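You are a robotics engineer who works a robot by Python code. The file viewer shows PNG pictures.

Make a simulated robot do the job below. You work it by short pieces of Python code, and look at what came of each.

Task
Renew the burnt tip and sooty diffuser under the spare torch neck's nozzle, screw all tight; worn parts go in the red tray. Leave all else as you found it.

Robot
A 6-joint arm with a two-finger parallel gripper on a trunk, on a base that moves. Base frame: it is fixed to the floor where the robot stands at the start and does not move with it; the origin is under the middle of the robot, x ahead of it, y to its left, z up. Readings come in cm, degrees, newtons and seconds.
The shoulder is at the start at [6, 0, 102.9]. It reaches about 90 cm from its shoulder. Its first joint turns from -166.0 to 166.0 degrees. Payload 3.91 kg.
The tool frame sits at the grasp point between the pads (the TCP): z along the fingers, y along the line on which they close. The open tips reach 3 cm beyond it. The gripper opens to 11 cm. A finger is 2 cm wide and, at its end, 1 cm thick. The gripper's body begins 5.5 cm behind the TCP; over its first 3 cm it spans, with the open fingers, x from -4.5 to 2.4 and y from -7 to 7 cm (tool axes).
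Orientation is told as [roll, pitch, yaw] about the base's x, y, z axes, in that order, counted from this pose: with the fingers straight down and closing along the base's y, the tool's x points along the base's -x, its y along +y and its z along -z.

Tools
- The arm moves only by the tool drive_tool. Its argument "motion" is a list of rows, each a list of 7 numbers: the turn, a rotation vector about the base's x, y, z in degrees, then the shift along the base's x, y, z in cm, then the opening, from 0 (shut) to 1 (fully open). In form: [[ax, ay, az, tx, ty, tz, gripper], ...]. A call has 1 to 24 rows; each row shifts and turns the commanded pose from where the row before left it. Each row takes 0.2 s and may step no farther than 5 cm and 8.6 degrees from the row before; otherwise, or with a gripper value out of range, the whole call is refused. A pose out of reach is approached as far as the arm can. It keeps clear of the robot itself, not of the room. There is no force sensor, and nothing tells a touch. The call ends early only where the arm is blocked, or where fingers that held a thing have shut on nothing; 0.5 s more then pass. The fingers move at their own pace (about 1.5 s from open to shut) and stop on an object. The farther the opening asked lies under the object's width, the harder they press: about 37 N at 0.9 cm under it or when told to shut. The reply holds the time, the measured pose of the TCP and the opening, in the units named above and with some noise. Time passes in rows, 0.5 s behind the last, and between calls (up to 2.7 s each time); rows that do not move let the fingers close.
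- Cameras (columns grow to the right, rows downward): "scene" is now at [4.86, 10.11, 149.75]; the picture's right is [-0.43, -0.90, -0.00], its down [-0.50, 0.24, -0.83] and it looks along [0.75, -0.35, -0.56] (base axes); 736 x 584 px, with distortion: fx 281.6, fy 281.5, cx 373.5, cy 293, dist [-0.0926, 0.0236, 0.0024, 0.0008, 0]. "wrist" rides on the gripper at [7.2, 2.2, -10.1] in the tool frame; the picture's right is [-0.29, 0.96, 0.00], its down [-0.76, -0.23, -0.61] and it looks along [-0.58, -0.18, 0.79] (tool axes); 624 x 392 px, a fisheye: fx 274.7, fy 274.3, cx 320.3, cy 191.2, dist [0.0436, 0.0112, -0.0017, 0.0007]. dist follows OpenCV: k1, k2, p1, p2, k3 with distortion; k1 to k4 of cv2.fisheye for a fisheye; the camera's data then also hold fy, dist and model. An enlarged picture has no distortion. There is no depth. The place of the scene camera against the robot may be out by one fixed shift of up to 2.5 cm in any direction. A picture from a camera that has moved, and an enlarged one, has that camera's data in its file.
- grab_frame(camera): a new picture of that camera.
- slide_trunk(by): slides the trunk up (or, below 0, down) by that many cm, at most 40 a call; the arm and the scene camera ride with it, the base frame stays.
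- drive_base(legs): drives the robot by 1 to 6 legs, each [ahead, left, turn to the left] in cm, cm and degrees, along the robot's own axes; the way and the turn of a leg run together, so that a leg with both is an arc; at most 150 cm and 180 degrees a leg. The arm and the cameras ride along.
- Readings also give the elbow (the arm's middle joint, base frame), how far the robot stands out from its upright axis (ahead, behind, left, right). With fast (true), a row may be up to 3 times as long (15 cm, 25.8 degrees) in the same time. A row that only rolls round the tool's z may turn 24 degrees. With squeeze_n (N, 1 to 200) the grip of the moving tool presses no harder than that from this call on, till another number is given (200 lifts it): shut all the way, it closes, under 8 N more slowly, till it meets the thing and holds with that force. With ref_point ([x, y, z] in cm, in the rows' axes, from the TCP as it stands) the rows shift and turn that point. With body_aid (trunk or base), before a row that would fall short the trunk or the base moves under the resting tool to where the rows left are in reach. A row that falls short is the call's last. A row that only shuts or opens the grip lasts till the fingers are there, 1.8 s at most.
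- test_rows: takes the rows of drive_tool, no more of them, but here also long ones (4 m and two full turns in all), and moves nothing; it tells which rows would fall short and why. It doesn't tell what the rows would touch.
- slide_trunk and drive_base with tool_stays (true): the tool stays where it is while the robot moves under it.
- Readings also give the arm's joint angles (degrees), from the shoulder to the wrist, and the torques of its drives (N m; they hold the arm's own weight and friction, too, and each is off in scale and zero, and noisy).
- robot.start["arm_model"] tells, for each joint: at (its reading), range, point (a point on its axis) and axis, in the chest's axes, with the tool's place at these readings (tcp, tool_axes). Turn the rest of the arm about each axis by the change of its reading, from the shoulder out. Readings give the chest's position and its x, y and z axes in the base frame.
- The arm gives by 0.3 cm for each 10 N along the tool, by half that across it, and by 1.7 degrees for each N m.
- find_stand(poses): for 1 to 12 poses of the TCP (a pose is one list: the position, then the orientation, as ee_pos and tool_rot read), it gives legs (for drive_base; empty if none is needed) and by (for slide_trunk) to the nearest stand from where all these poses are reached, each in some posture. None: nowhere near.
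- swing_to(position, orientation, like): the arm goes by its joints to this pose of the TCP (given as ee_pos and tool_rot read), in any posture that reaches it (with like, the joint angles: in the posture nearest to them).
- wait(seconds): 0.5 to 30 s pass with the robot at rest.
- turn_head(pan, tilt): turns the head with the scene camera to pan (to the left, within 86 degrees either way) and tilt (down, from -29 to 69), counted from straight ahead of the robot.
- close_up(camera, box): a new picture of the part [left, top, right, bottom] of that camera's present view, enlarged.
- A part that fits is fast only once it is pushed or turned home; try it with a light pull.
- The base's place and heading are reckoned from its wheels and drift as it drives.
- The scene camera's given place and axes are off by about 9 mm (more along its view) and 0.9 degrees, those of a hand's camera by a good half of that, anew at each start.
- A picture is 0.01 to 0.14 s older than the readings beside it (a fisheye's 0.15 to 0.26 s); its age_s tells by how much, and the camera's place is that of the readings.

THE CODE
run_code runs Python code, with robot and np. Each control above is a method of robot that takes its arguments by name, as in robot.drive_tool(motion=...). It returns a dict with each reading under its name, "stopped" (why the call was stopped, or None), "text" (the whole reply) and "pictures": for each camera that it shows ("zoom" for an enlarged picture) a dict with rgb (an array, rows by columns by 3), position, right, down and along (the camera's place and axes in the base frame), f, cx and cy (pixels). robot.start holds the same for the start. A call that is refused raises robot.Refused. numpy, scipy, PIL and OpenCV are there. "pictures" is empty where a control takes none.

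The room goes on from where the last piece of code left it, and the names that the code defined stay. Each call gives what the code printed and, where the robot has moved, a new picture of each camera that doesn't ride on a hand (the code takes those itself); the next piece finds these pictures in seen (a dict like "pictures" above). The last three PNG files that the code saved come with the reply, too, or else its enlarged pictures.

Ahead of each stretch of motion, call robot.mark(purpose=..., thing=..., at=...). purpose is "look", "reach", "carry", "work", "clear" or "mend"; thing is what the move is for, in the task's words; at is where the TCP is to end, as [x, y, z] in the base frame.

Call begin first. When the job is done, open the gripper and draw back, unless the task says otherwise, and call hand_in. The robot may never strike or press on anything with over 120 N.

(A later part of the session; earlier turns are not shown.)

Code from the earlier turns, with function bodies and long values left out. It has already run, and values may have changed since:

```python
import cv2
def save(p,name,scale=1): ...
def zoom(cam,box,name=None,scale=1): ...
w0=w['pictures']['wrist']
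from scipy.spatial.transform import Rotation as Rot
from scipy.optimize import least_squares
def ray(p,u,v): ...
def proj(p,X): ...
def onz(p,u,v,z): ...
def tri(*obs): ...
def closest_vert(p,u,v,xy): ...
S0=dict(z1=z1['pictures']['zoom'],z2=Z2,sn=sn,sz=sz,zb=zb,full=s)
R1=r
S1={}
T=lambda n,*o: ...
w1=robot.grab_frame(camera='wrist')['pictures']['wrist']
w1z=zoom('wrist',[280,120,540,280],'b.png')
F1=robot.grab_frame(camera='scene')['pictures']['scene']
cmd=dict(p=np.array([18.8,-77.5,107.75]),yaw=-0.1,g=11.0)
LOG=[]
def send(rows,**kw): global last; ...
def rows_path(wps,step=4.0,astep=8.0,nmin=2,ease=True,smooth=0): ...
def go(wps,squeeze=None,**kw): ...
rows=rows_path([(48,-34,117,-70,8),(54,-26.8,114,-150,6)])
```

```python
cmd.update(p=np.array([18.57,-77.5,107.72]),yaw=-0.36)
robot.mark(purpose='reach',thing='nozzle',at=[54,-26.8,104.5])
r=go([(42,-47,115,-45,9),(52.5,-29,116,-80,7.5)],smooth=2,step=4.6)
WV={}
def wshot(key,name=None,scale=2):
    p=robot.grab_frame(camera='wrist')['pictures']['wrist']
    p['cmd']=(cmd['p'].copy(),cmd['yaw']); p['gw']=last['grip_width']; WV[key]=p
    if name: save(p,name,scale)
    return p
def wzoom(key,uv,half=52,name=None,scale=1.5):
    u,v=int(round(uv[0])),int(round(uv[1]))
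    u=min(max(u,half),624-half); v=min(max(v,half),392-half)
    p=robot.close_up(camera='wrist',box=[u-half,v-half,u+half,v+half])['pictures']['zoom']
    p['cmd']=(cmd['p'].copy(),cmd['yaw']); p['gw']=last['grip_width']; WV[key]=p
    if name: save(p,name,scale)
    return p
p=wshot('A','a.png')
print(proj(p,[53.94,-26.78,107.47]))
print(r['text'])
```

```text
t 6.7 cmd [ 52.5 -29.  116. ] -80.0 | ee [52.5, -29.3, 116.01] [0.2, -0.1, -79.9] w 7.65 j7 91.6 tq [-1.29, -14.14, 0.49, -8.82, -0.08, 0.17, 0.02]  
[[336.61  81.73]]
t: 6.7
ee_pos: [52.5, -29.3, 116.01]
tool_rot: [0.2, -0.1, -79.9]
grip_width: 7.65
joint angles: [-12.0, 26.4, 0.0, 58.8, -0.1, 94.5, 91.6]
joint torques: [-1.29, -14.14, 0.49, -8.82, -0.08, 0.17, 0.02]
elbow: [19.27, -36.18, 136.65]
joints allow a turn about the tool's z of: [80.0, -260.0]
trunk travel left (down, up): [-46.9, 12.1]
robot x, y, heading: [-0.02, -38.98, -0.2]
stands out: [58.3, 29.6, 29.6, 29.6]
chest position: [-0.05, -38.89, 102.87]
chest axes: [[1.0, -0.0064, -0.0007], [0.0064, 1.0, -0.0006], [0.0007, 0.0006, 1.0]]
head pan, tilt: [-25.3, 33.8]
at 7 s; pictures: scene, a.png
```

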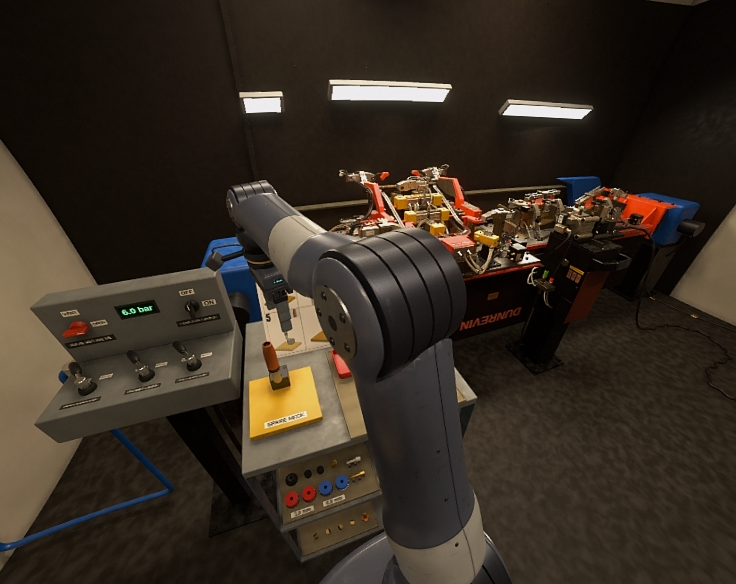

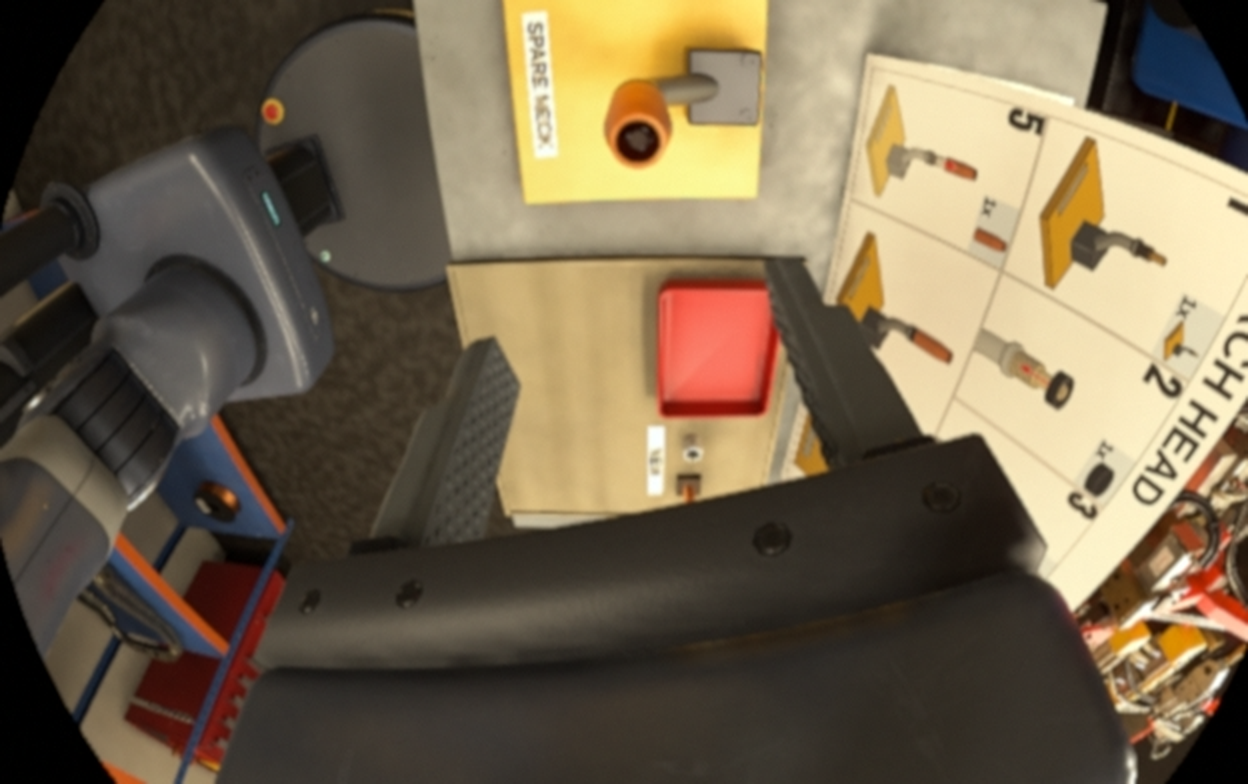

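```python
wzoom('A_n',(338,60),name='a.png')
wzoom('A_t',(345,195),half=60,name='b.png')
wzoom('A_l',(285,60),name='c.png')
wzoom('A_fl',(240,200)); wzoom('A_fr',(410,160))
SA=zoom('scene',[235,280,315,390])
print(WV['A_n']['f'],WV['A_n']['cx'],WV['A_n']['cy'])
```

```text
1279.0 213.5 1002.7
at 7 s; pictures: a.png, b.png, c.png
```

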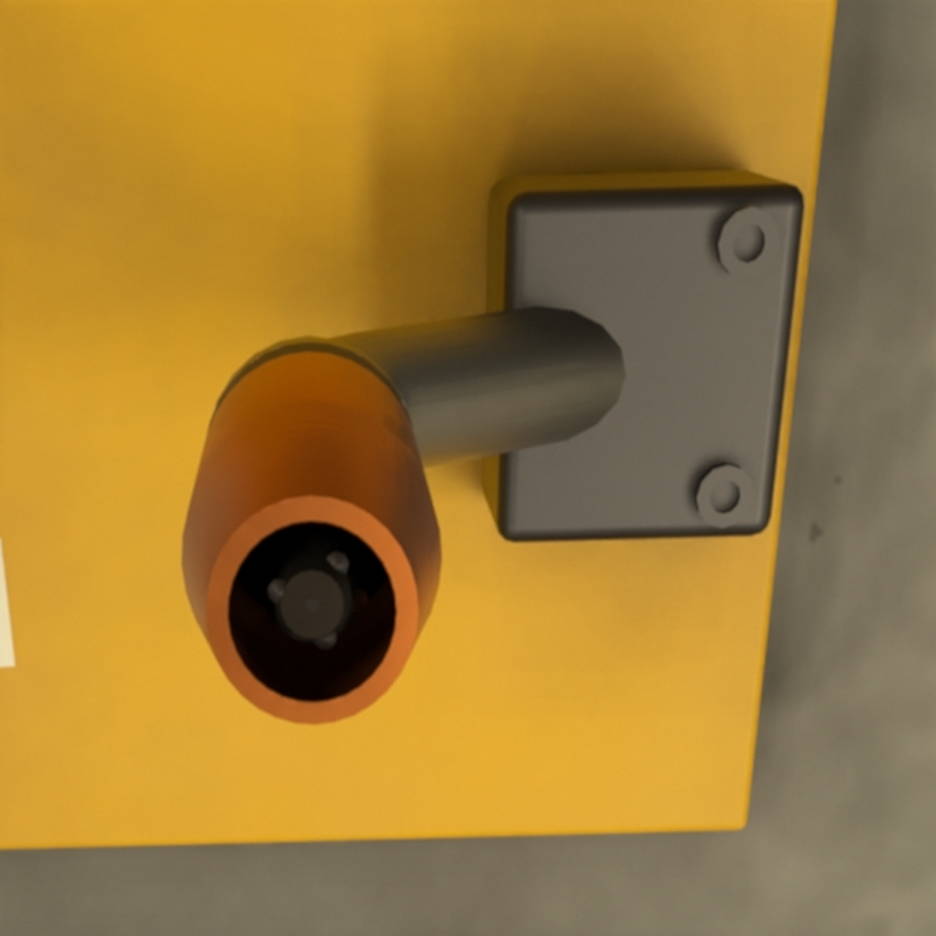

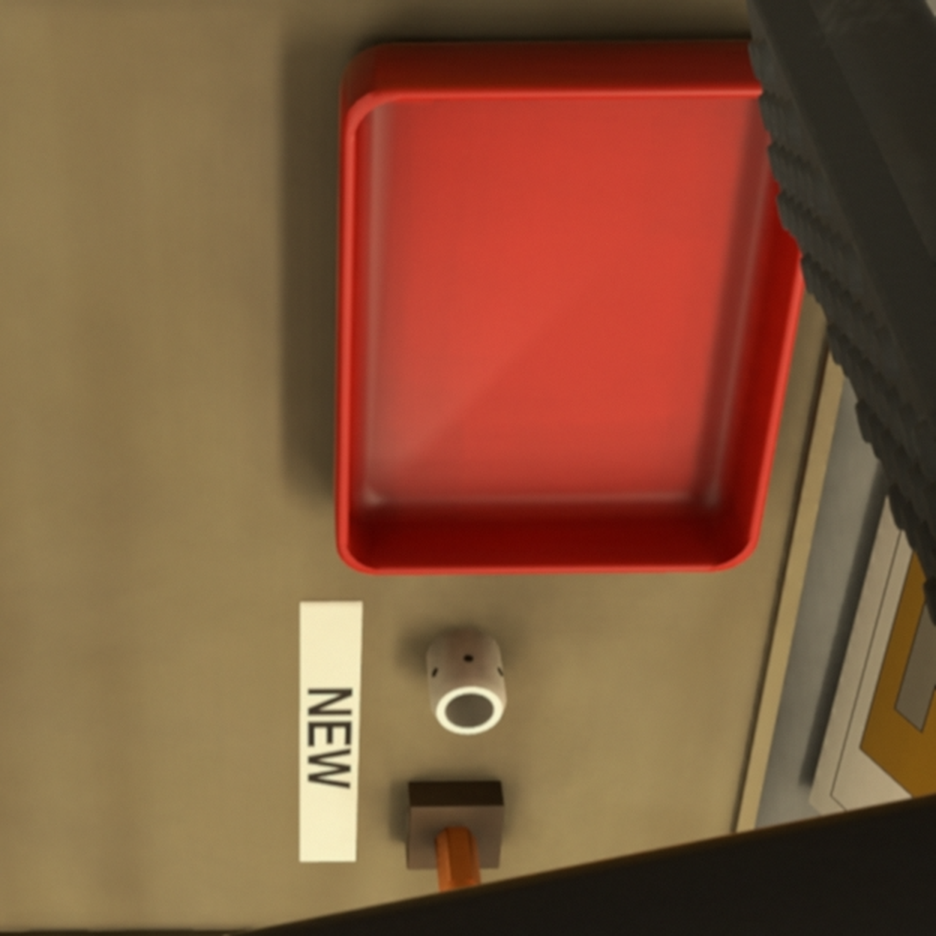

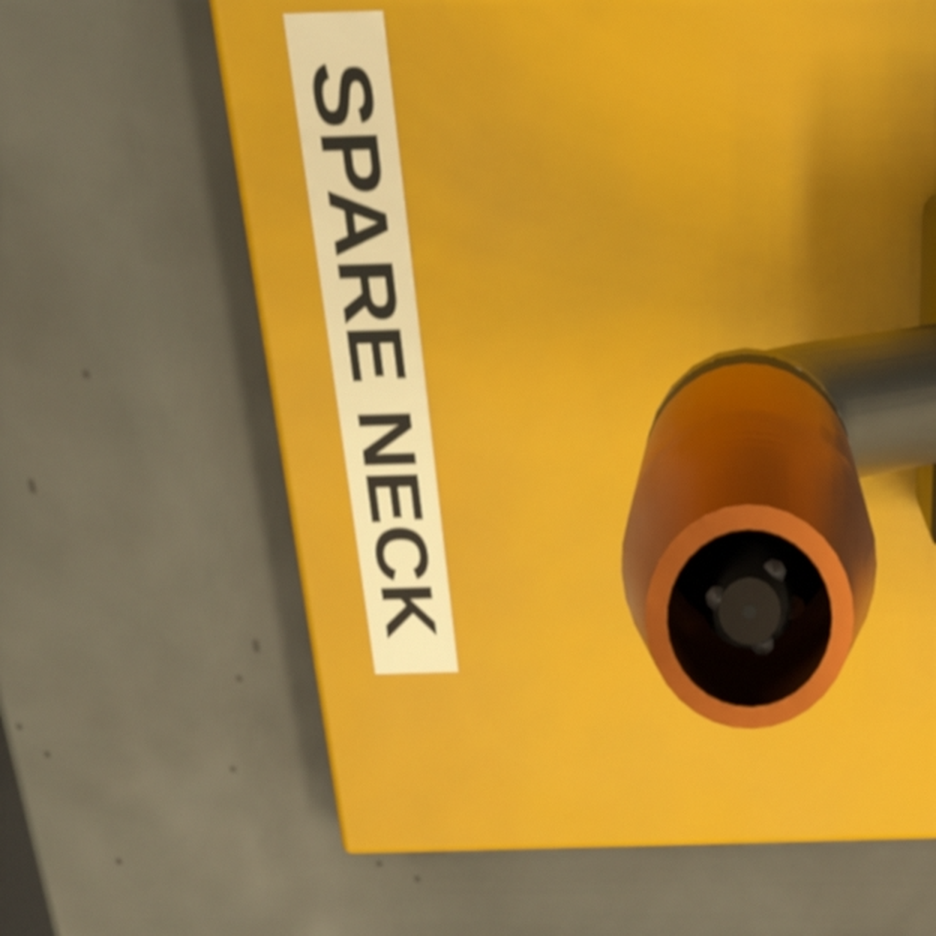

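```python
def Rc(p):
    M=np.stack([p['right'],p['down'],p['along']],1); U,_,V=np.linalg.svd(M); return U@V
def Rz(a): return Rot.from_euler('z',a,degrees=True).as_matrix()
# hand frame H = base axes at yaw 0
RC0=Rc(w0); TC0=np.array([-7.2,2.2,10.1])
def toolpose(p):
    R=Rc(p)@RC0.T; return p['position']-R@TC0,R
for q in (w0,w1,WV['A']):
    t,R=toolpose(q); print(t,Rot.from_matrix(R).as_euler('xyz',degrees=True))
A=WV['A_n']
print(onz(A,313/1.5,610/1.5,107.47),onz(A,724/1.5,496/1.5,92.9),onz(A,745/1.5,828/1.5,88.5))
T('noz',(A,313/1.5,610/1.5),(S1['n'],299.5,82))
T('screw',(A,724/1.5,496/1.5),(S1['n'],453,275))
T('plate',(A,745/1.5,828/1.5),(S1['n'],683,272))
T('diff',(WV['A_t'],470/1.5,710/1.5),(S1['p'],246,273.5))
T('label',(WV['A_t'],300/1.5,602/1.5),(S1['p'],236,479))
save(SA,'a.png',1.5); print(proj(SA,[52.5,-29,113])*1.5)
```

```text
[ 19.03 -38.56 107.75] [0. 0. 0.]
[ 18.69 -77.62 107.65] [-0.04 -0.07 -0.28]
[ 52.47 -29.26 116.06] [  0.11  -0.12 -79.93]
[ 52.87 -25.87 107.47] [ 59.04 -28.19  92.9 ] [ 60.25 -34.94  88.5 ]
noz [ 52.99 -26.27 108.08] [0.54, 0.54]
screw [ 59.01 -28.55  93.92] [0.56, 0.56]
plate [ 60.32 -35.28  89.28] [0.6, 0.6]
diff [ 54.32 -59.17  90.01] [0.67, 0.67]
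label [ 50.34 -56.71  88.17] [0.68, 0.68]
[[544.73 356.79]]
at 7 s; pictures: a.png
```

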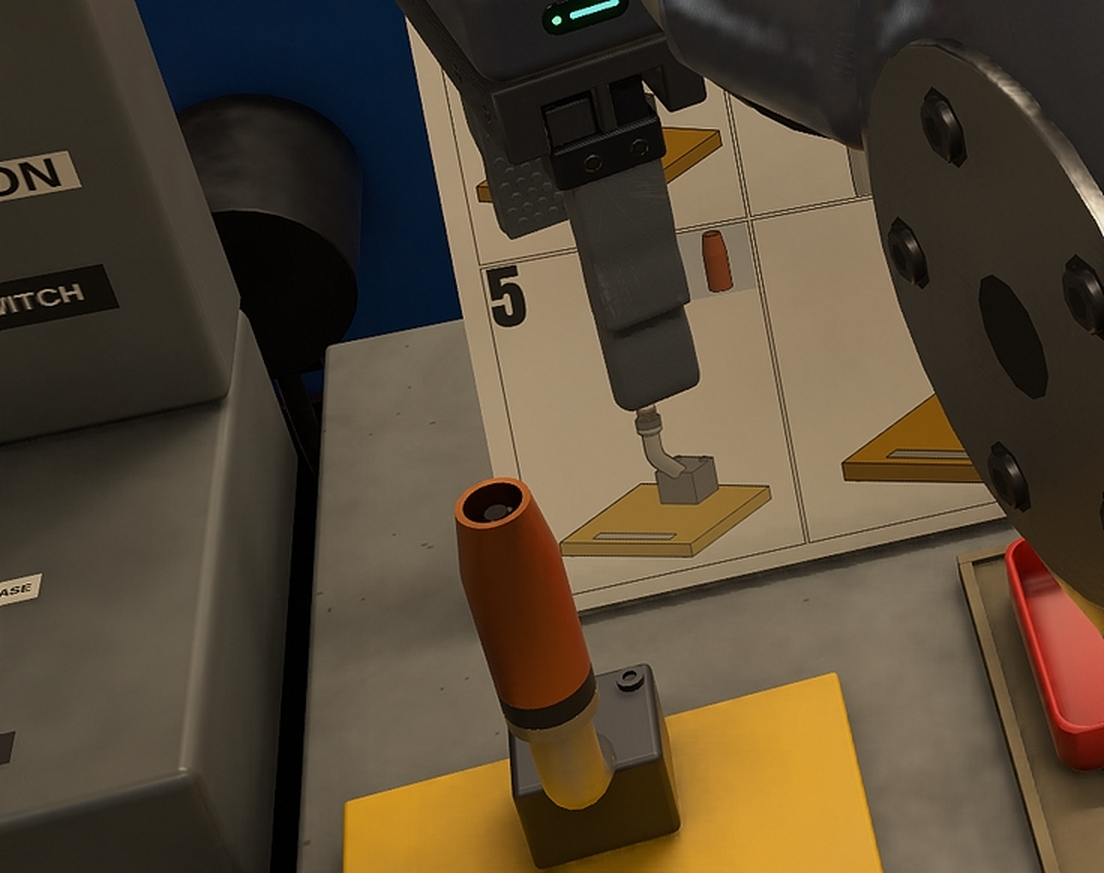

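```python
robot.mark(purpose='reach',thing='nozzle',at=[52.9,-25.9,104.7])
r=go([(52.9,-25.8,111,-150,5.5)])
p=wshot('B','a.png')
uv=proj(p,[[52.9,-25.9,107.5],[59,-26.7,92.9],[46,-25,88.5]]); print(uv)
wzoom('B_n',uv[0],name='b.png'); wzoom('B_l',uv[2],half=60,name='c.png'); wzoom('B_b',uv[1]);
SB=zoom('scene',[235,290,315,390])
```

```text
t 9.2 cmd [ 52.9 -25.8 111. ] -150.0 | ee [52.93, -25.71, 110.99] [-0.2, 0.1, -150.1] w 5.65 j7 165.7 tq [-0.9, -14.56, 0.43, -8.51, -0.04, -0.01, 0.01]  
[[325.44 153.18]
 [346.73  28.31]
 [304.18 124.5 ]]
at 9 s; pictures: scene, a.png, b.png, c.png
```

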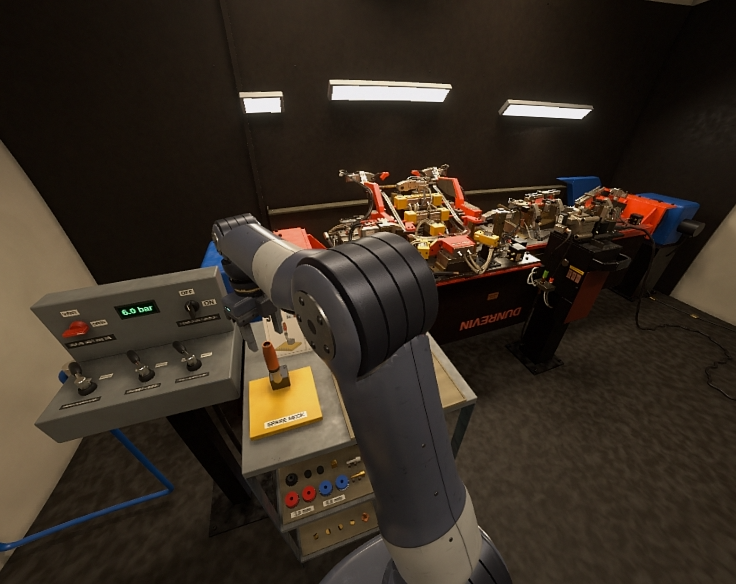

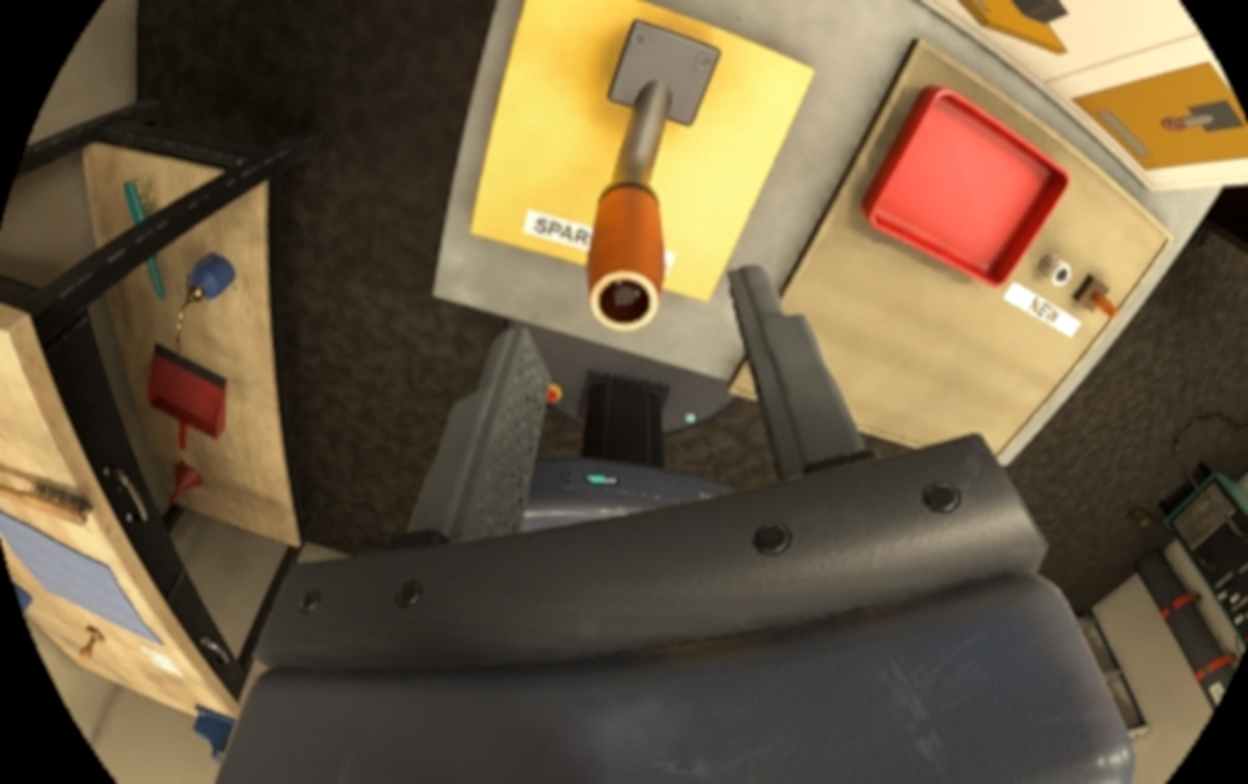

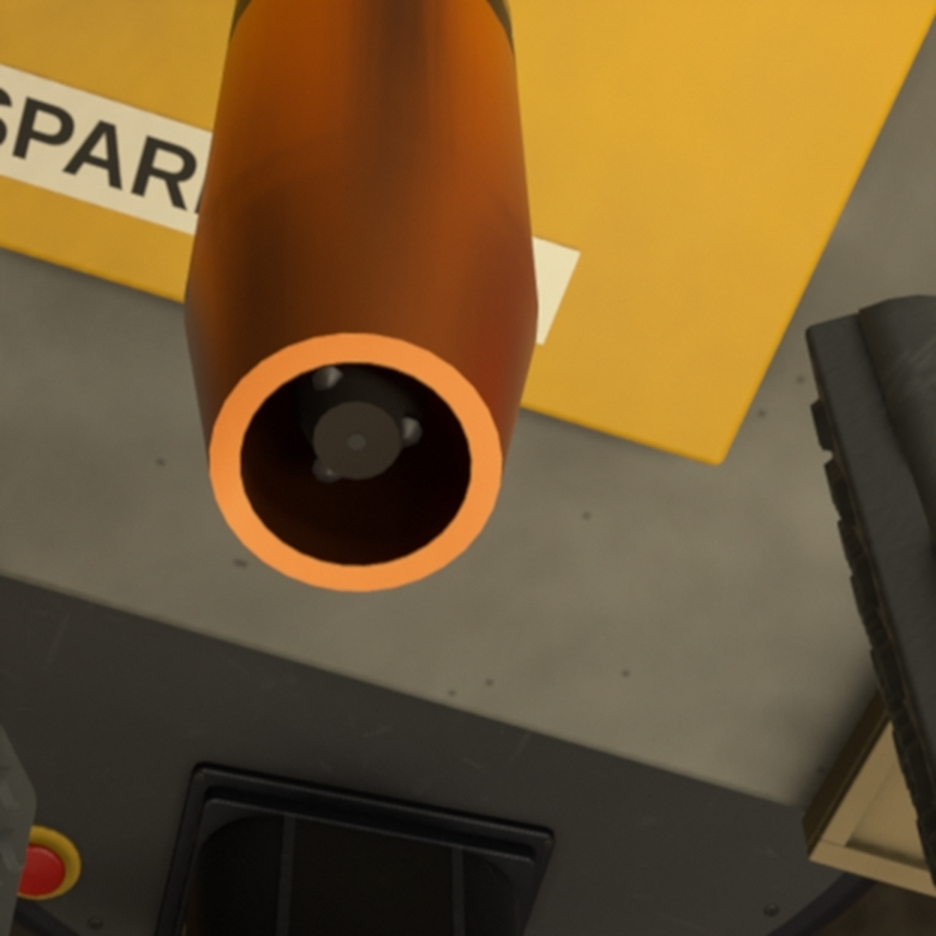

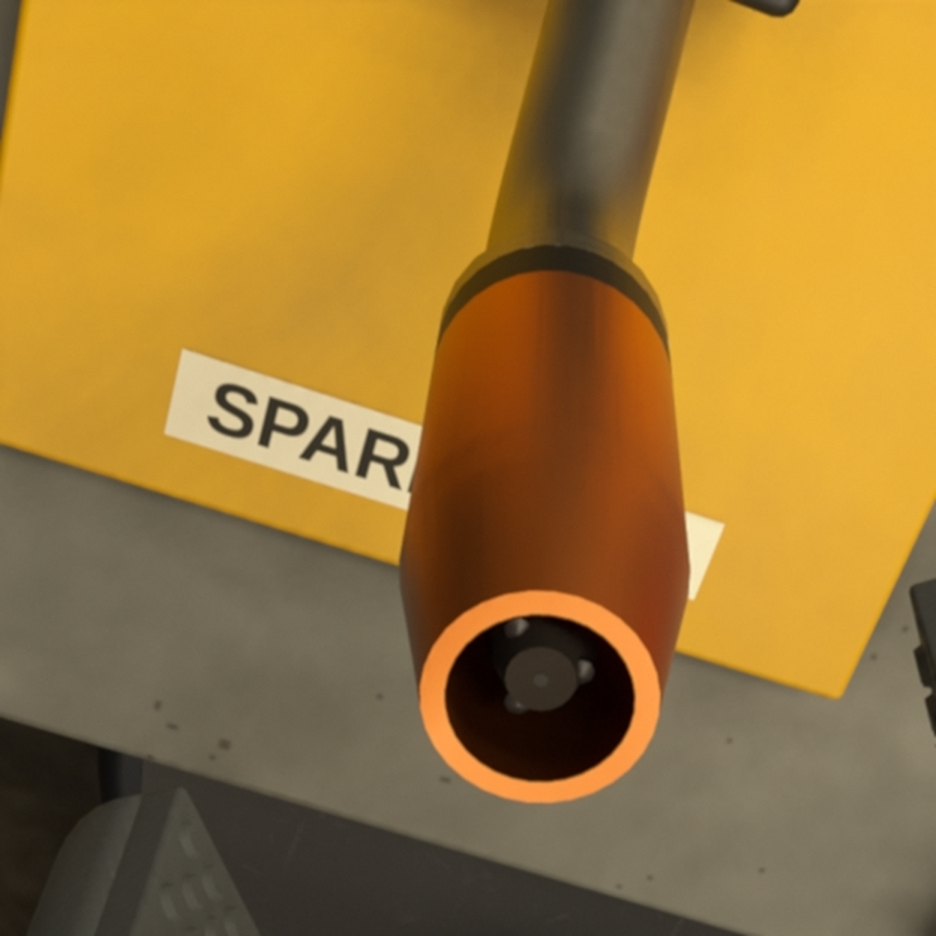

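```python
wzoom('B_b',(358,52),name='a.png'); wzoom('B_t',(530,145),half=42,name='b.png'); wzoom('B_f',(320,175),half=95,name='c.png')
wzoom('B_fl',(255,200)); wzoom('B_fr',(385,170));
```

```text
at 9 s; pictures: a.png, b.png, c.png
```

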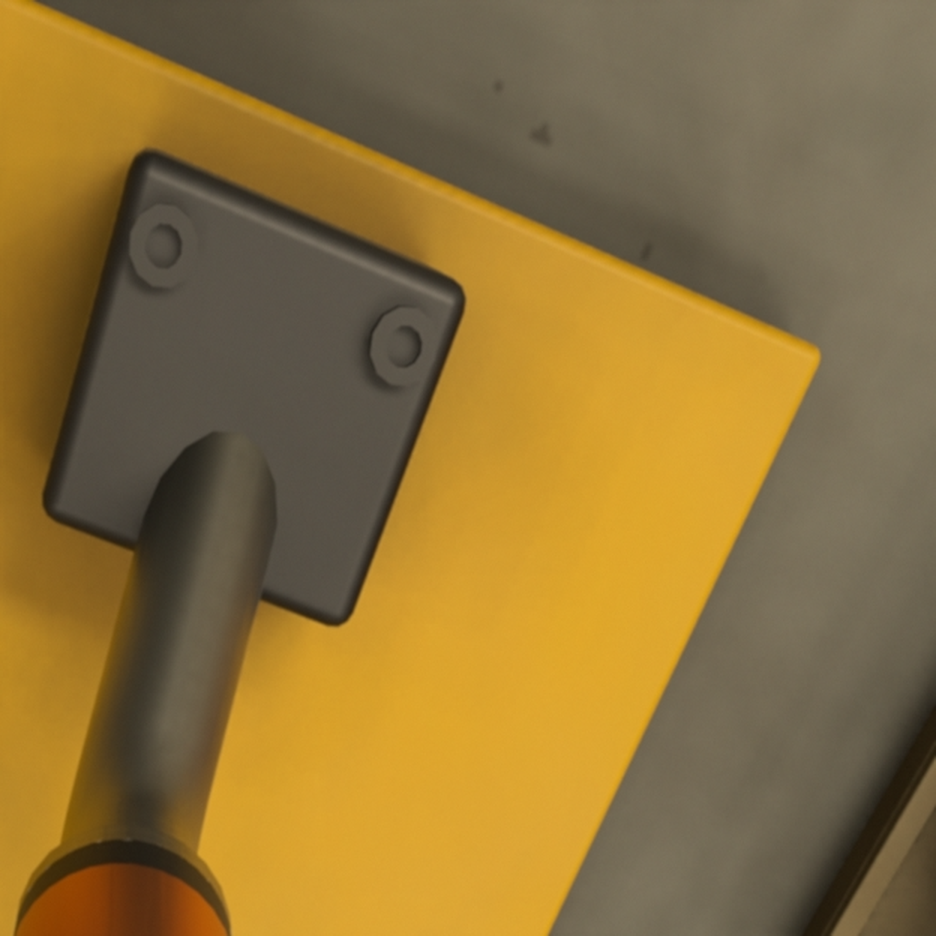

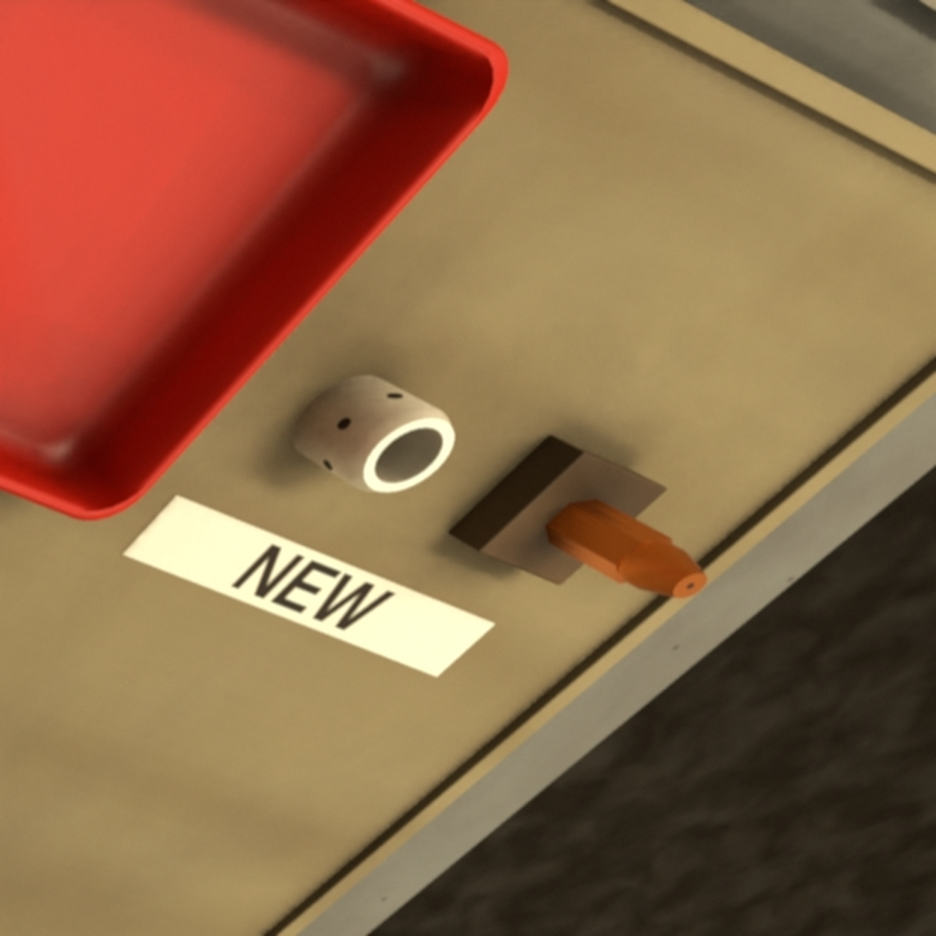

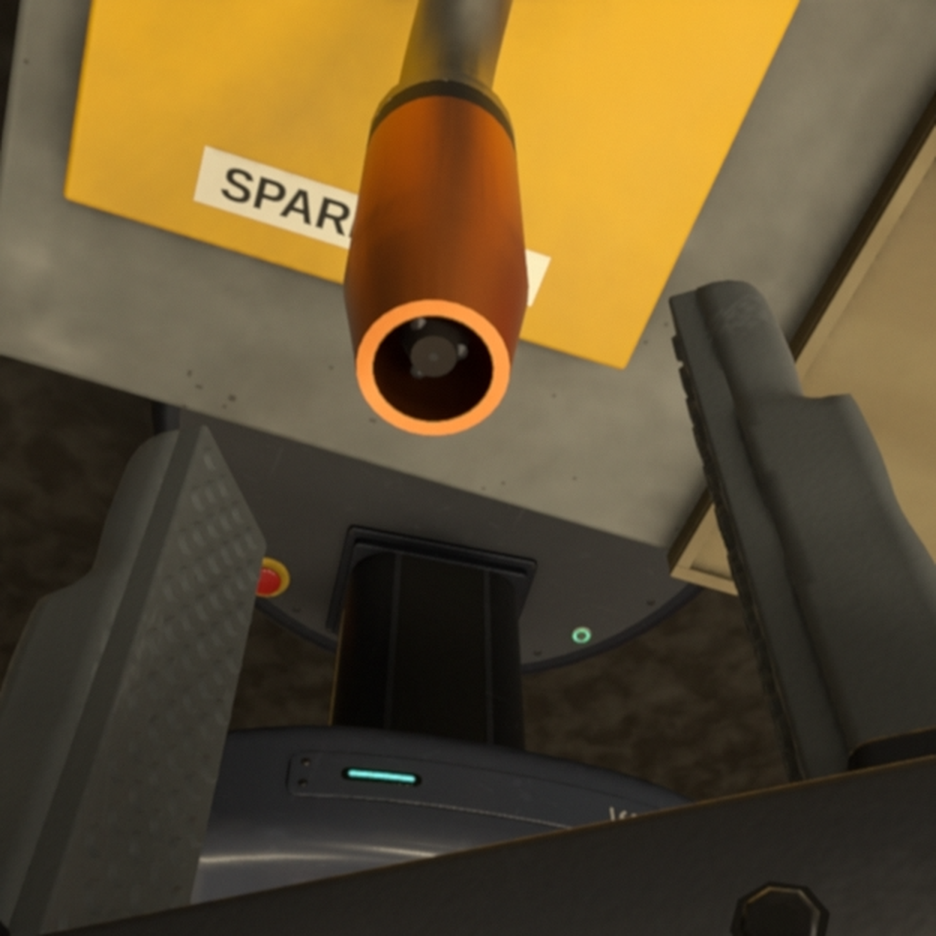

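```python
def gam(p,g=.6):
    im=p['rgb'] if isinstance(p,dict) else p
    return (255*(im/255.)**g).astype(np.uint8)
save(np.hstack([gam(WV['B_fl']),gam(WV['B_fr'])]),'a.png')
save(np.hstack([gam(WV['A_fl']),gam(WV['A_fr'])]),'b.png')
save(gam(SB),'c.png',1.5)
```

```text
at 9 s; pictures: a.png, b.png, c.png
```

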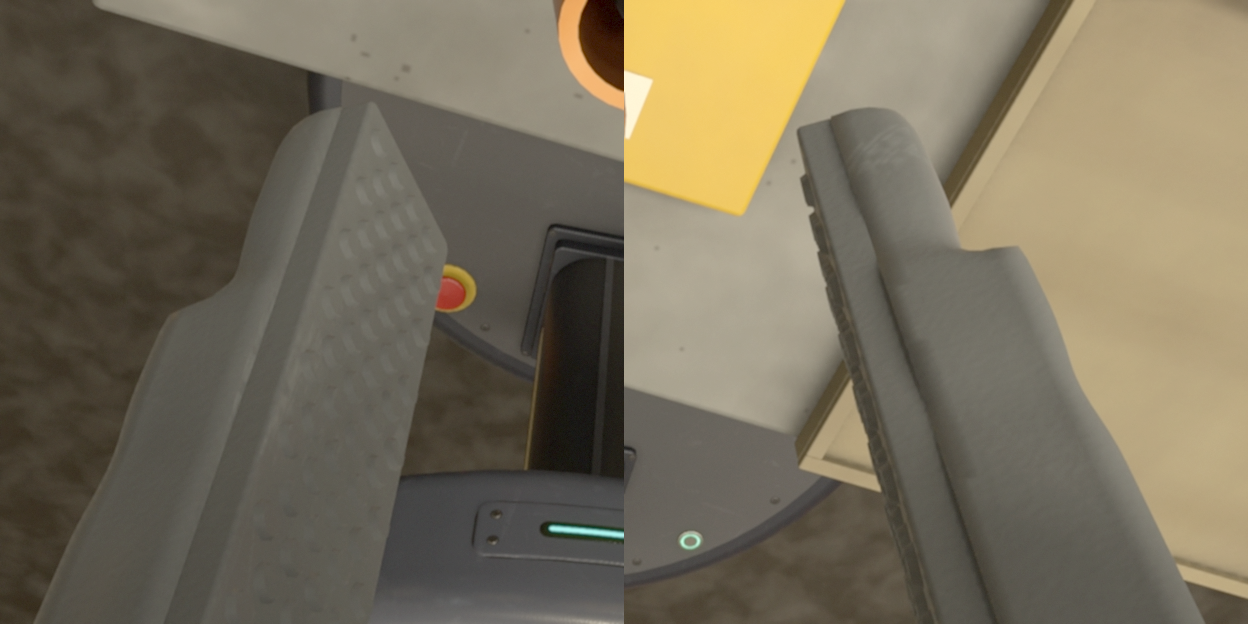

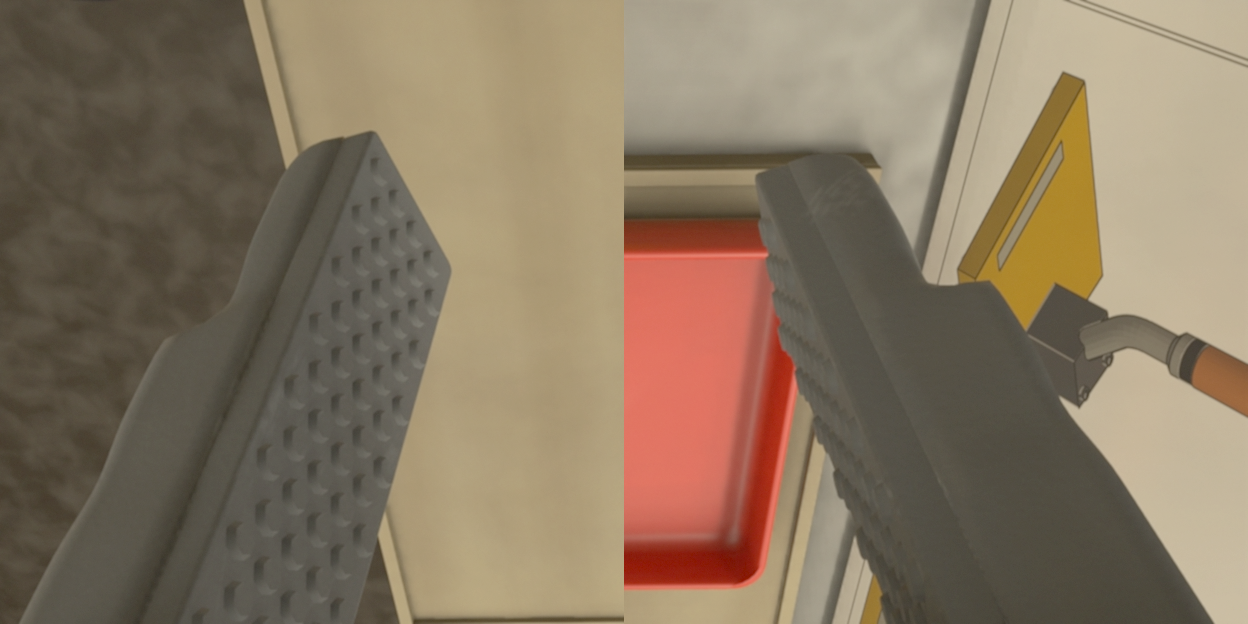

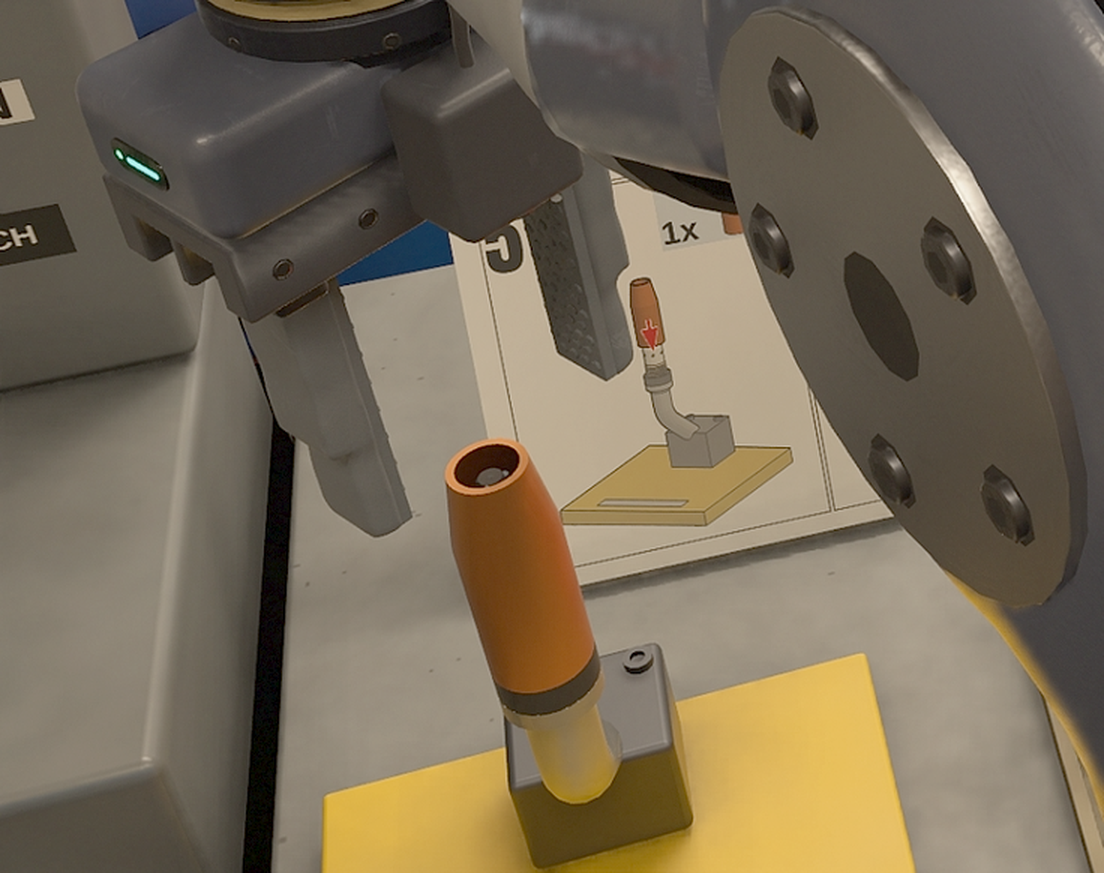

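```python
def nrm(p,u,v):
    o,d=ray(p,u,v); M=np.stack([p['right'],p['down'],p['along']],1); c=np.linalg.solve(M,d); return c/np.linalg.norm(c)
OBS=[]  # (view, point, dir in cam, sigma rad)
VIEWS={}
def ob(view,p,s,sig=1.0,**pts):
    if 'cmd' in p: VIEWS[view]=p['cmd']
    for n,(u,v) in pts.items():
        OBS.append((view,n,nrm(p,(u+.5)/s-.5,(v+.5)/s-.5),sig/1400))
ob('A',WV['A_n'],1.5,noz=(313,612),oldtip=(312.5,605),scrR=(724,496),scrL=(748,242),speck=(815,530))
ob('A',WV['A_n'],1.5,sig=2,plFR=(745,828))
ob('A',WV['A_l'],1.5,sNL=(283.5,14),sFL=(383,11),sNR=(375,674),sFR=(458.5,671.5),sp2=(417,879),sp3=(379,863),sp4=(233,769),sp5=(119,861))
ob('A',WV['A_t'],1.5,diff=(470,710),nNL=(300,602),nFL=(363,601),nNR=(299.5,861),nFR=(356,861),bNL=(409,806),bFL=(504,806),bNR=(407,868),bFR=(499,868),bNLb=(409,782),bFLb=(501,781))
ob('B',WV['B_n'],1.5,noz=(356,468),oldtip=(357,442),sFR=(580,252),sp2=(761,413),sp3=(800,379)) if False else None
ob('B',WV['B_n'],1.5,noz=(356,467.5),oldtip=(357,442),sFR=(580,252),sp4=(586,515),sp5=(625,673))
ob('B',WV['B_l'],1.5,sFL=(182,348),sNL=(165,433),sNR=(694,600))
ob('B',WV['B_b'],1.5,scrR=(403,346),scrL=(164,244),speck=(541,134))
ob('B',WV['B_b'],1.5,sig=2,plFR=(820,354))
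ob('B',WV['B_t'],1.5,sig=1.2,diff=(409.5,455),tip=(690,585),nNL=(123,553),nFL=(176,495),nNR=(438,677),nFR=(495,624),bNL=(479,550),bFL=(584,452),bNR=(560,585),bFR=(667,488),bNLb=(448,531),bFLb=(551,435))
ob('S1',S1['n'],1,noz=(299.5,82),scrR=(453,275),plFR=(683,272))
ob('S1',S1['p'],1,diff=(246,273.5),tip=(476,156.5),nNL=(236,479),nFR=(585,329),nFL=(210,431),nNR=(615,374),bNL=(441,291),bFL=(398,224),bNR=(536,268),bNLb=(442,320))
ob('S1',S1['all'],1,sig=2,sNL=(95,381),sFL=(95,365),sFR=(217,327),sNR=(219,343))
ob('S0',S0['sn'],1,noz=(373.5,83),scrR=(290.5,314),scrL=(202,336),plFR=(423,336))
ob('S0',S0['zb'],1,diff=(300,271),tip=(484,178.5),nNL=(325,427),nFR=(567,324),nFL=(289,394),bNL=(449,291),bFL=(393,243),bNR=(521,276),bNLb=(443,316))
ob('S0',S0['sz'],1,sNL=(165,251),sFL=(151,224),sFR=(354,166),sNR=(371,191))
# fingers: (dir, sx, sy, width)
FOBS=[(nrm(WV['B_fl'],373,100),-1,-1,5.65),(nrm(WV['B_fl'],449,247),1,-1,5.65),(nrm(WV['B_fr'],797-624,128),-1,1,5.65),
      (nrm(WV['A_fl'],375,129),-1,-1,7.65),(nrm(WV['A_fl'],453,268),1,-1,7.65),(nrm(WV['A_fr'],755-624,173),-1,1,7.65),
      (nrm(w1z,267,153),-1,1,11.02)]
SC={'S0':S0['full'],'S1':S1['full']}
PLANES=[['sNL','sFL','sNR','sFR'],['nNL','nFL','nNR','nFR'],['bNL','bFL','bNR','bFR'],['sp4','sp5','speck']]
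PT={}
def ba(verbose=True):
    global HE_t,HE_R,PT,VP,SCP,FP
    cnt={}
    for v,n,_,_ in OBS: cnt.setdefault(n,set()).add(v)
    names=[n for n in cnt if len(cnt[n])>1]; vs=list(VIEWS); ss=list(SC)
    obs=[o for o in OBS if o[1] in names]
    def cams(x):
        t=TC0+x[:3]; R=Rot.from_rotvec(np.radians(x[3:6])).as_matrix()@RC0
        C={};V={};k=9
        for v in vs:
            Rt=Rot.from_rotvec(np.radians(x[k+3:k+6])).as_matrix()@Rz(VIEWS[v][1]); pt=VIEWS[v][0]+x[k:k+3]
            C[v]=(pt+Rt@t,Rt@R);V[v]=x[k:k+6];k+=6
        for v in ss:
            C[v]=(SC[v]['position']+x[k:k+3],Rot.from_rotvec(np.radians(x[k+3:k+6])).as_matrix()@Rc(SC[v]));V[v]=x[k:k+6];k+=6
        return t,R,C,V,k
    x0=np.zeros(9+6*(len(vs)+len(ss))); _,_,C,_,k0=cams(x0)
    P0=[]
    for n in names:
        A=np.zeros((3,3));b=np.zeros(3)
        for v,m,d,_ in obs:
            if m==n: dd=C[v][1]@d;M=np.eye(3)-np.outer(dd,dd);A+=M;b+=M@C[v][0]
        P0.append(np.linalg.solve(A,b))
    x0=np.r_[x0,np.ravel(P0)]
    def res(x):
        t,R,C,V,k=cams(x); P=dict(zip(names,x[k:].reshape(-1,3))); r=[]
        for v,n,d,s in obs:
            c=C[v][1].T@(P[n]-C[v][0]); r+=list((c/np.linalg.norm(c)-d)/s)
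        for d,sx,sy,w in FOBS:
            c=R.T@(np.array([sx*(.9+x[6]),sy*(w/2+.05+x[7]),-3+x[8]])-t); r+=list((c/np.linalg.norm(c)-d)/(2.5/1400))
        r+=list(x[:3]/.5)+list(x[3:6]/.6)+[x[6]/.15,x[7]/.05,x[8]/.2]
        for v in vs: r+=list(V[v][:3]/.04)+list(V[v][3:]/np.array([.1,.1,.2]))
        for v in ss: r+=list(V[v][:3]/2)+list(V[v][3:]/1)
        r+=list((V['S0']-V['S1'])/np.array([1,1,.1,.1,.1,.7]))
        for pl in PLANES:
            z=np.array([P[n][2] for n in pl if n in P]); r+=list((z-z.mean())/.01)
        return np.array(r)
    sol=least_squares(res,x0,loss='soft_l1',f_scale=2.)
    sd=np.sqrt(np.diag(np.linalg.inv(sol.jac.T@sol.jac)))
    HE_t,HE_R,C,VP,k=cams(sol.x); SCP=C; FP=sol.x[6:9]
    PT=dict(zip(names,sol.x[k:].reshape(-1,3)))
    e=np.linalg.norm(sol.fun[:3*len(obs)].reshape(-1,3),axis=1)
    if verbose:
        print('cost',round(sol.cost,1),'HE',sol.x[:9],'sd',sd[:9]); print({v:VP[v] for v in VP})
        print('bad',[(o[0],o[1],round(a,1)) for o,a in zip(obs,e) if a>2.5])
        for n,s in zip(names,sd[k:].reshape(-1,3)): print(n,PT[n],s)
ba()
```

```text
cost 18.8 HE [-0.5   0.21 -0.1   0.28 -0.35  0.11  0.06 -0.03  0.03] sd [0.07 0.05 0.21 0.12 0.13 0.2  0.02 0.03 0.19]
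{'A': array([-0.02, -0.11,  0.02, -0.01, -0.02, -0.14]), 'B': array([ 0.02,  0.11, -0.02,  0.03,  0.03,  0.15]), 'S0': array([-0.51,  0.72, -0.98, -0.01, -0.07,  0.29]), 'S1': array([-0.41,  1.41, -0.95, -0.01, -0.1 ,  0.  ])}
bad []
noz [ 53.11 -25.37 107.02] [0.05 0.07 0.22]
oldtip [ 53.1  -25.38 106.67] [0.05 0.07 0.22]
scrR [ 59.38 -27.68  92.61] [0.07 0.08 0.31]
scrL [ 59.72 -24.38  92.56] [0.07 0.08 0.31]
speck [ 62.11 -29.65  86.66] [0.1  0.1  0.37]
plFR [ 60.56 -34.46  88.24] [0.1  0.12 0.36]
sNL [ 46.52 -19.88  88.44] [0.11 0.1  0.33]
sFL [ 48.06 -20.02  88.44] [0.1  0.1  0.33]
sNR [ 45.56 -29.61  88.44] [0.11 0.1  0.33]
sFR [ 47.11 -29.76  88.44] [0.1  0.1  0.33]
sp4 [ 41.87 -31.44  86.66] [0.15 0.12 0.37]
sp5 [ 38.97 -32.97  86.66] [0.18 0.13 0.37]
diff [ 54.32 -58.24  89.53] [0.15 0.31 0.36]
nNL [ 50.36 -55.83  87.59] [0.15 0.29 0.37]
nFL [ 51.91 -55.99  87.59] [0.14 0.29 0.37]
nNR [ 49.25 -65.56  87.59] [0.18 0.38 0.37]
nFR [ 50.8  -65.75  87.59] [0.18 0.38 0.37]
bNL [ 52.55 -62.65  88.54] [0.17 0.36 0.37]
bFL [ 55.03 -62.96  88.54] [0.17 0.36 0.37]
bNR [ 52.25 -65.16  88.54] [0.18 0.38 0.37]
bFR [ 54.76 -65.46  88.54] [0.18 0.38 0.37]
bNLb [ 52.56 -62.75  87.57] [0.17 0.36 0.38]
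bFLb [ 55.04 -62.98  87.64] [0.17 0.48 0.47]
tip [ 53.64 -64.07  91.49] [0.17 0.37 0.35]
at 9 s; pictures: none, as the robot has not moved
```

```python
AM=robot.start['arm_model']
def fk(q,jac=False):
    R=np.eye(3);t=np.zeros(3);ax=[];pts=[]
    for i in range(7):
        a=np.array(AM['axis'][i]);p0=np.array(AM['point'][i])
        ax.append(R@a);pts.append(R@p0+t)
        if np.linalg.norm(a)<.5: continue
        Ri=Rot.from_rotvec(a/np.linalg.norm(a)*np.radians(q[i]-AM['at'][i])).as_matrix()
        t=t+R@(p0-Ri@p0);R=R@Ri
    tcp=R@np.array(AM['tcp'])+t
    if jac: return np.array([np.r_[np.cross(a,(tcp-p0)/100),a] for a,p0 in zip(ax,pts)])
    Rb=Rz(-.366)
    return Rb@tcp+np.array([-0.06,-38.93,102.9]),Rot.from_matrix(Rb@R).as_euler('xyz',degrees=True)
for c,y,g,r in LOG: print(c,y,r['ee_pos'],r['tool_rot'],*fk(r['joint angles']),r['joint angles'],r['chest position'])
print(*fk(R1['joint angles']))
for k in 'AB':
    t,R=toolpose(WV[k]); print(t,Rot.from_matrix(R).as_euler('xyz',degrees=True))
print(SA['position'],SB['position'],S1['n']['position'],SA['along']*100,SB['along']*100,S1['n']['along']*100)
```

```text
[ 52.5 -29.  116. ] -80.0 [52.5, -29.3, 116.01] [0.2, -0.1, -79.9] [ 52.31 -29.42 116.17] [  0.32  -0.12 -79.97] [-12.0, 26.4, 0.0, 58.8, -0.1, 94.5, 91.6] [-0.05, -38.89, 102.87]
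[ 52.9 -25.8 111. ] -150.0 [52.93, -25.71, 110.99] [-0.2, 0.1, -150.1] [ 52.81 -25.82 111.02] [  -0.16    0.03 -150.17] [-15.9, 29.4, 0.0, 63.3, 0.2, 87.3, 165.7] [-0.05, -38.88, 102.87]
[ 18.59 -77.54 107.69] [ 0.09  0.03 -0.26]
[ 52.47 -29.26 116.06] [  0.11  -0.12 -79.93]
[ 52.95 -25.58 110.96] [  -0.37    0.   -149.99]
[  4.97 -28.68 149.74] [  4.97 -28.67 149.74] [  4.86 -28.77 149.75] [ 74.85 -35.97 -55.7 ] [ 74.85 -35.98 -55.7 ] [ 74.9  -35.93 -55.67]
at 9 s; pictures: none, as the robot has not moved
```

```python
def meas(r): return np.array(r['ee_pos']),Rot.from_euler('xyz',r['tool_rot'],degrees=True).as_matrix()
_Rz=Rz
def Rz(a):
    return a if isinstance(a,np.ndarray) and a.ndim==2 else _Rz(a)
VIEWS['A']=meas(LOG[0][3]);VIEWS['B']=meas(LOG[1][3])
ba()
def vpose(v): return VIEWS[v][0]+VP[v][:3],Rot.from_rotvec(np.radians(VP[v][3:])).as_matrix()@VIEWS[v][1]
t,R=vpose('B'); print('B',t,Rot.from_matrix(R).as_euler('xyz',degrees=True),'noz in hand',R.T@(PT['noz']-t),PT['noz']-t)
def hand(p):
    "picture with the camera given in the hand frame (calibrated)"
    q=dict(p); q['position']=HE_t; q['right'],q['down'],q['along']=HE_R.T; return q
def world(p,t,R):
    q=dict(p); q['position']=t+R@HE_t; q['right'],q['down'],q['along']=(R@HE_R).T; return q
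def circ(c,r,n=72):
    a=np.linspace(0,2*np.pi,n); return np.array(c)+np.stack([r*np.cos(a),r*np.sin(a),0*a],1)
def overlay(p,curves,name,s=1.5,g=1):
    im=cv2.resize(gam(p,g),None,fx=s,fy=s,interpolation=cv2.INTER_CUBIC)
    for c in curves:
        for u,v in (proj(p,c)+.5)*s-.5:
            if abs(u)<5000 and abs(v)<5000: cv2.circle(im,(int(round(u)),int(round(v))),1,(0,255,255),-1)
    if name: save(im,name)
    return im
n=PT['noz']
overlay(world(WV['B_l'],t,R),[circ(n,.95),circ(n,.75),circ(n-[0,0,2.4],1.25),circ(n-[0,0,7],1.25),circ(n-[0,0,7.9],1.25)],'a.png')
```

```text
cost 12.1 HE [-0.6   0.23  0.14  0.38 -0.16  0.14  0.07  0.04 -0.  ] sd [0.07 0.05 0.2  0.12 0.13 0.2  0.02 0.03 0.19]
{'A': array([ 0.01,  0.03,  0.01,  0.04, -0.03, -0.25]), 'B': array([-0.01, -0.03, -0.01, -0.01,  0.04,  0.22]), 'S0': array([-0.74,  0.7 , -1.01,  0.09, -0.39,  0.3 ]), 'S1': array([-0.63,  1.28, -1.02,  0.12, -0.39,  0.04])}
bad []
noz [ 53.2  -25.38 107.13] [0.05 0.04 0.22]
oldtip [ 53.19 -25.39 106.77] [0.05 0.04 0.22]
scrR [ 59.57 -27.65  92.72] [0.07 0.06 0.31]
scrL [ 59.91 -24.33  92.68] [0.07 0.06 0.31]
speck [ 62.34 -29.61  86.74] [0.09 0.08 0.37]
plFR [ 60.77 -34.43  88.34] [0.09 0.11 0.35]
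sNL [ 46.68 -19.81  88.51] [0.11 0.08 0.32]
sFL [ 48.22 -19.95  88.51] [0.1  0.08 0.32]
sNR [ 45.72 -29.56  88.51] [0.11 0.08 0.32]
sFR [ 47.28 -29.72  88.51] [0.1  0.08 0.32]
sp4 [ 42.05 -31.39  86.74] [0.15 0.1  0.37]
sp5 [ 39.15 -32.92  86.74] [0.17 0.12 0.37]
diff [ 54.51 -58.25  89.57] [0.15 0.3  0.35]
nNL [ 50.55 -55.84  87.61] [0.15 0.28 0.36]
nFL [ 52.1  -56.01  87.61] [0.15 0.28 0.36]
nNR [ 49.44 -65.56  87.61] [0.19 0.37 0.36]
nFR [ 50.99 -65.75  87.61] [0.19 0.37 0.36]
bNL [ 52.74 -62.66  88.56] [0.17 0.34 0.36]
bFL [ 55.22 -62.98  88.56] [0.17 0.35 0.36]
bNR [ 52.44 -65.17  88.56] [0.18 0.37 0.36]
bFR [ 54.96 -65.47  88.56] [0.18 0.37 0.36]
bNLb [ 52.75 -62.76  87.59] [0.17 0.35 0.37]
bFLb [ 55.24 -62.98  87.68] [0.17 0.47 0.47]
tip [ 53.83 -64.09  91.52] [0.18 0.36 0.34]
B [ 52.92 -25.74 110.98] [  -0.2     0.06 -149.88] noz in hand [-0.41 -0.15 -3.86] [ 0.28  0.35 -3.85]
at 9 s; pictures: a.png
```

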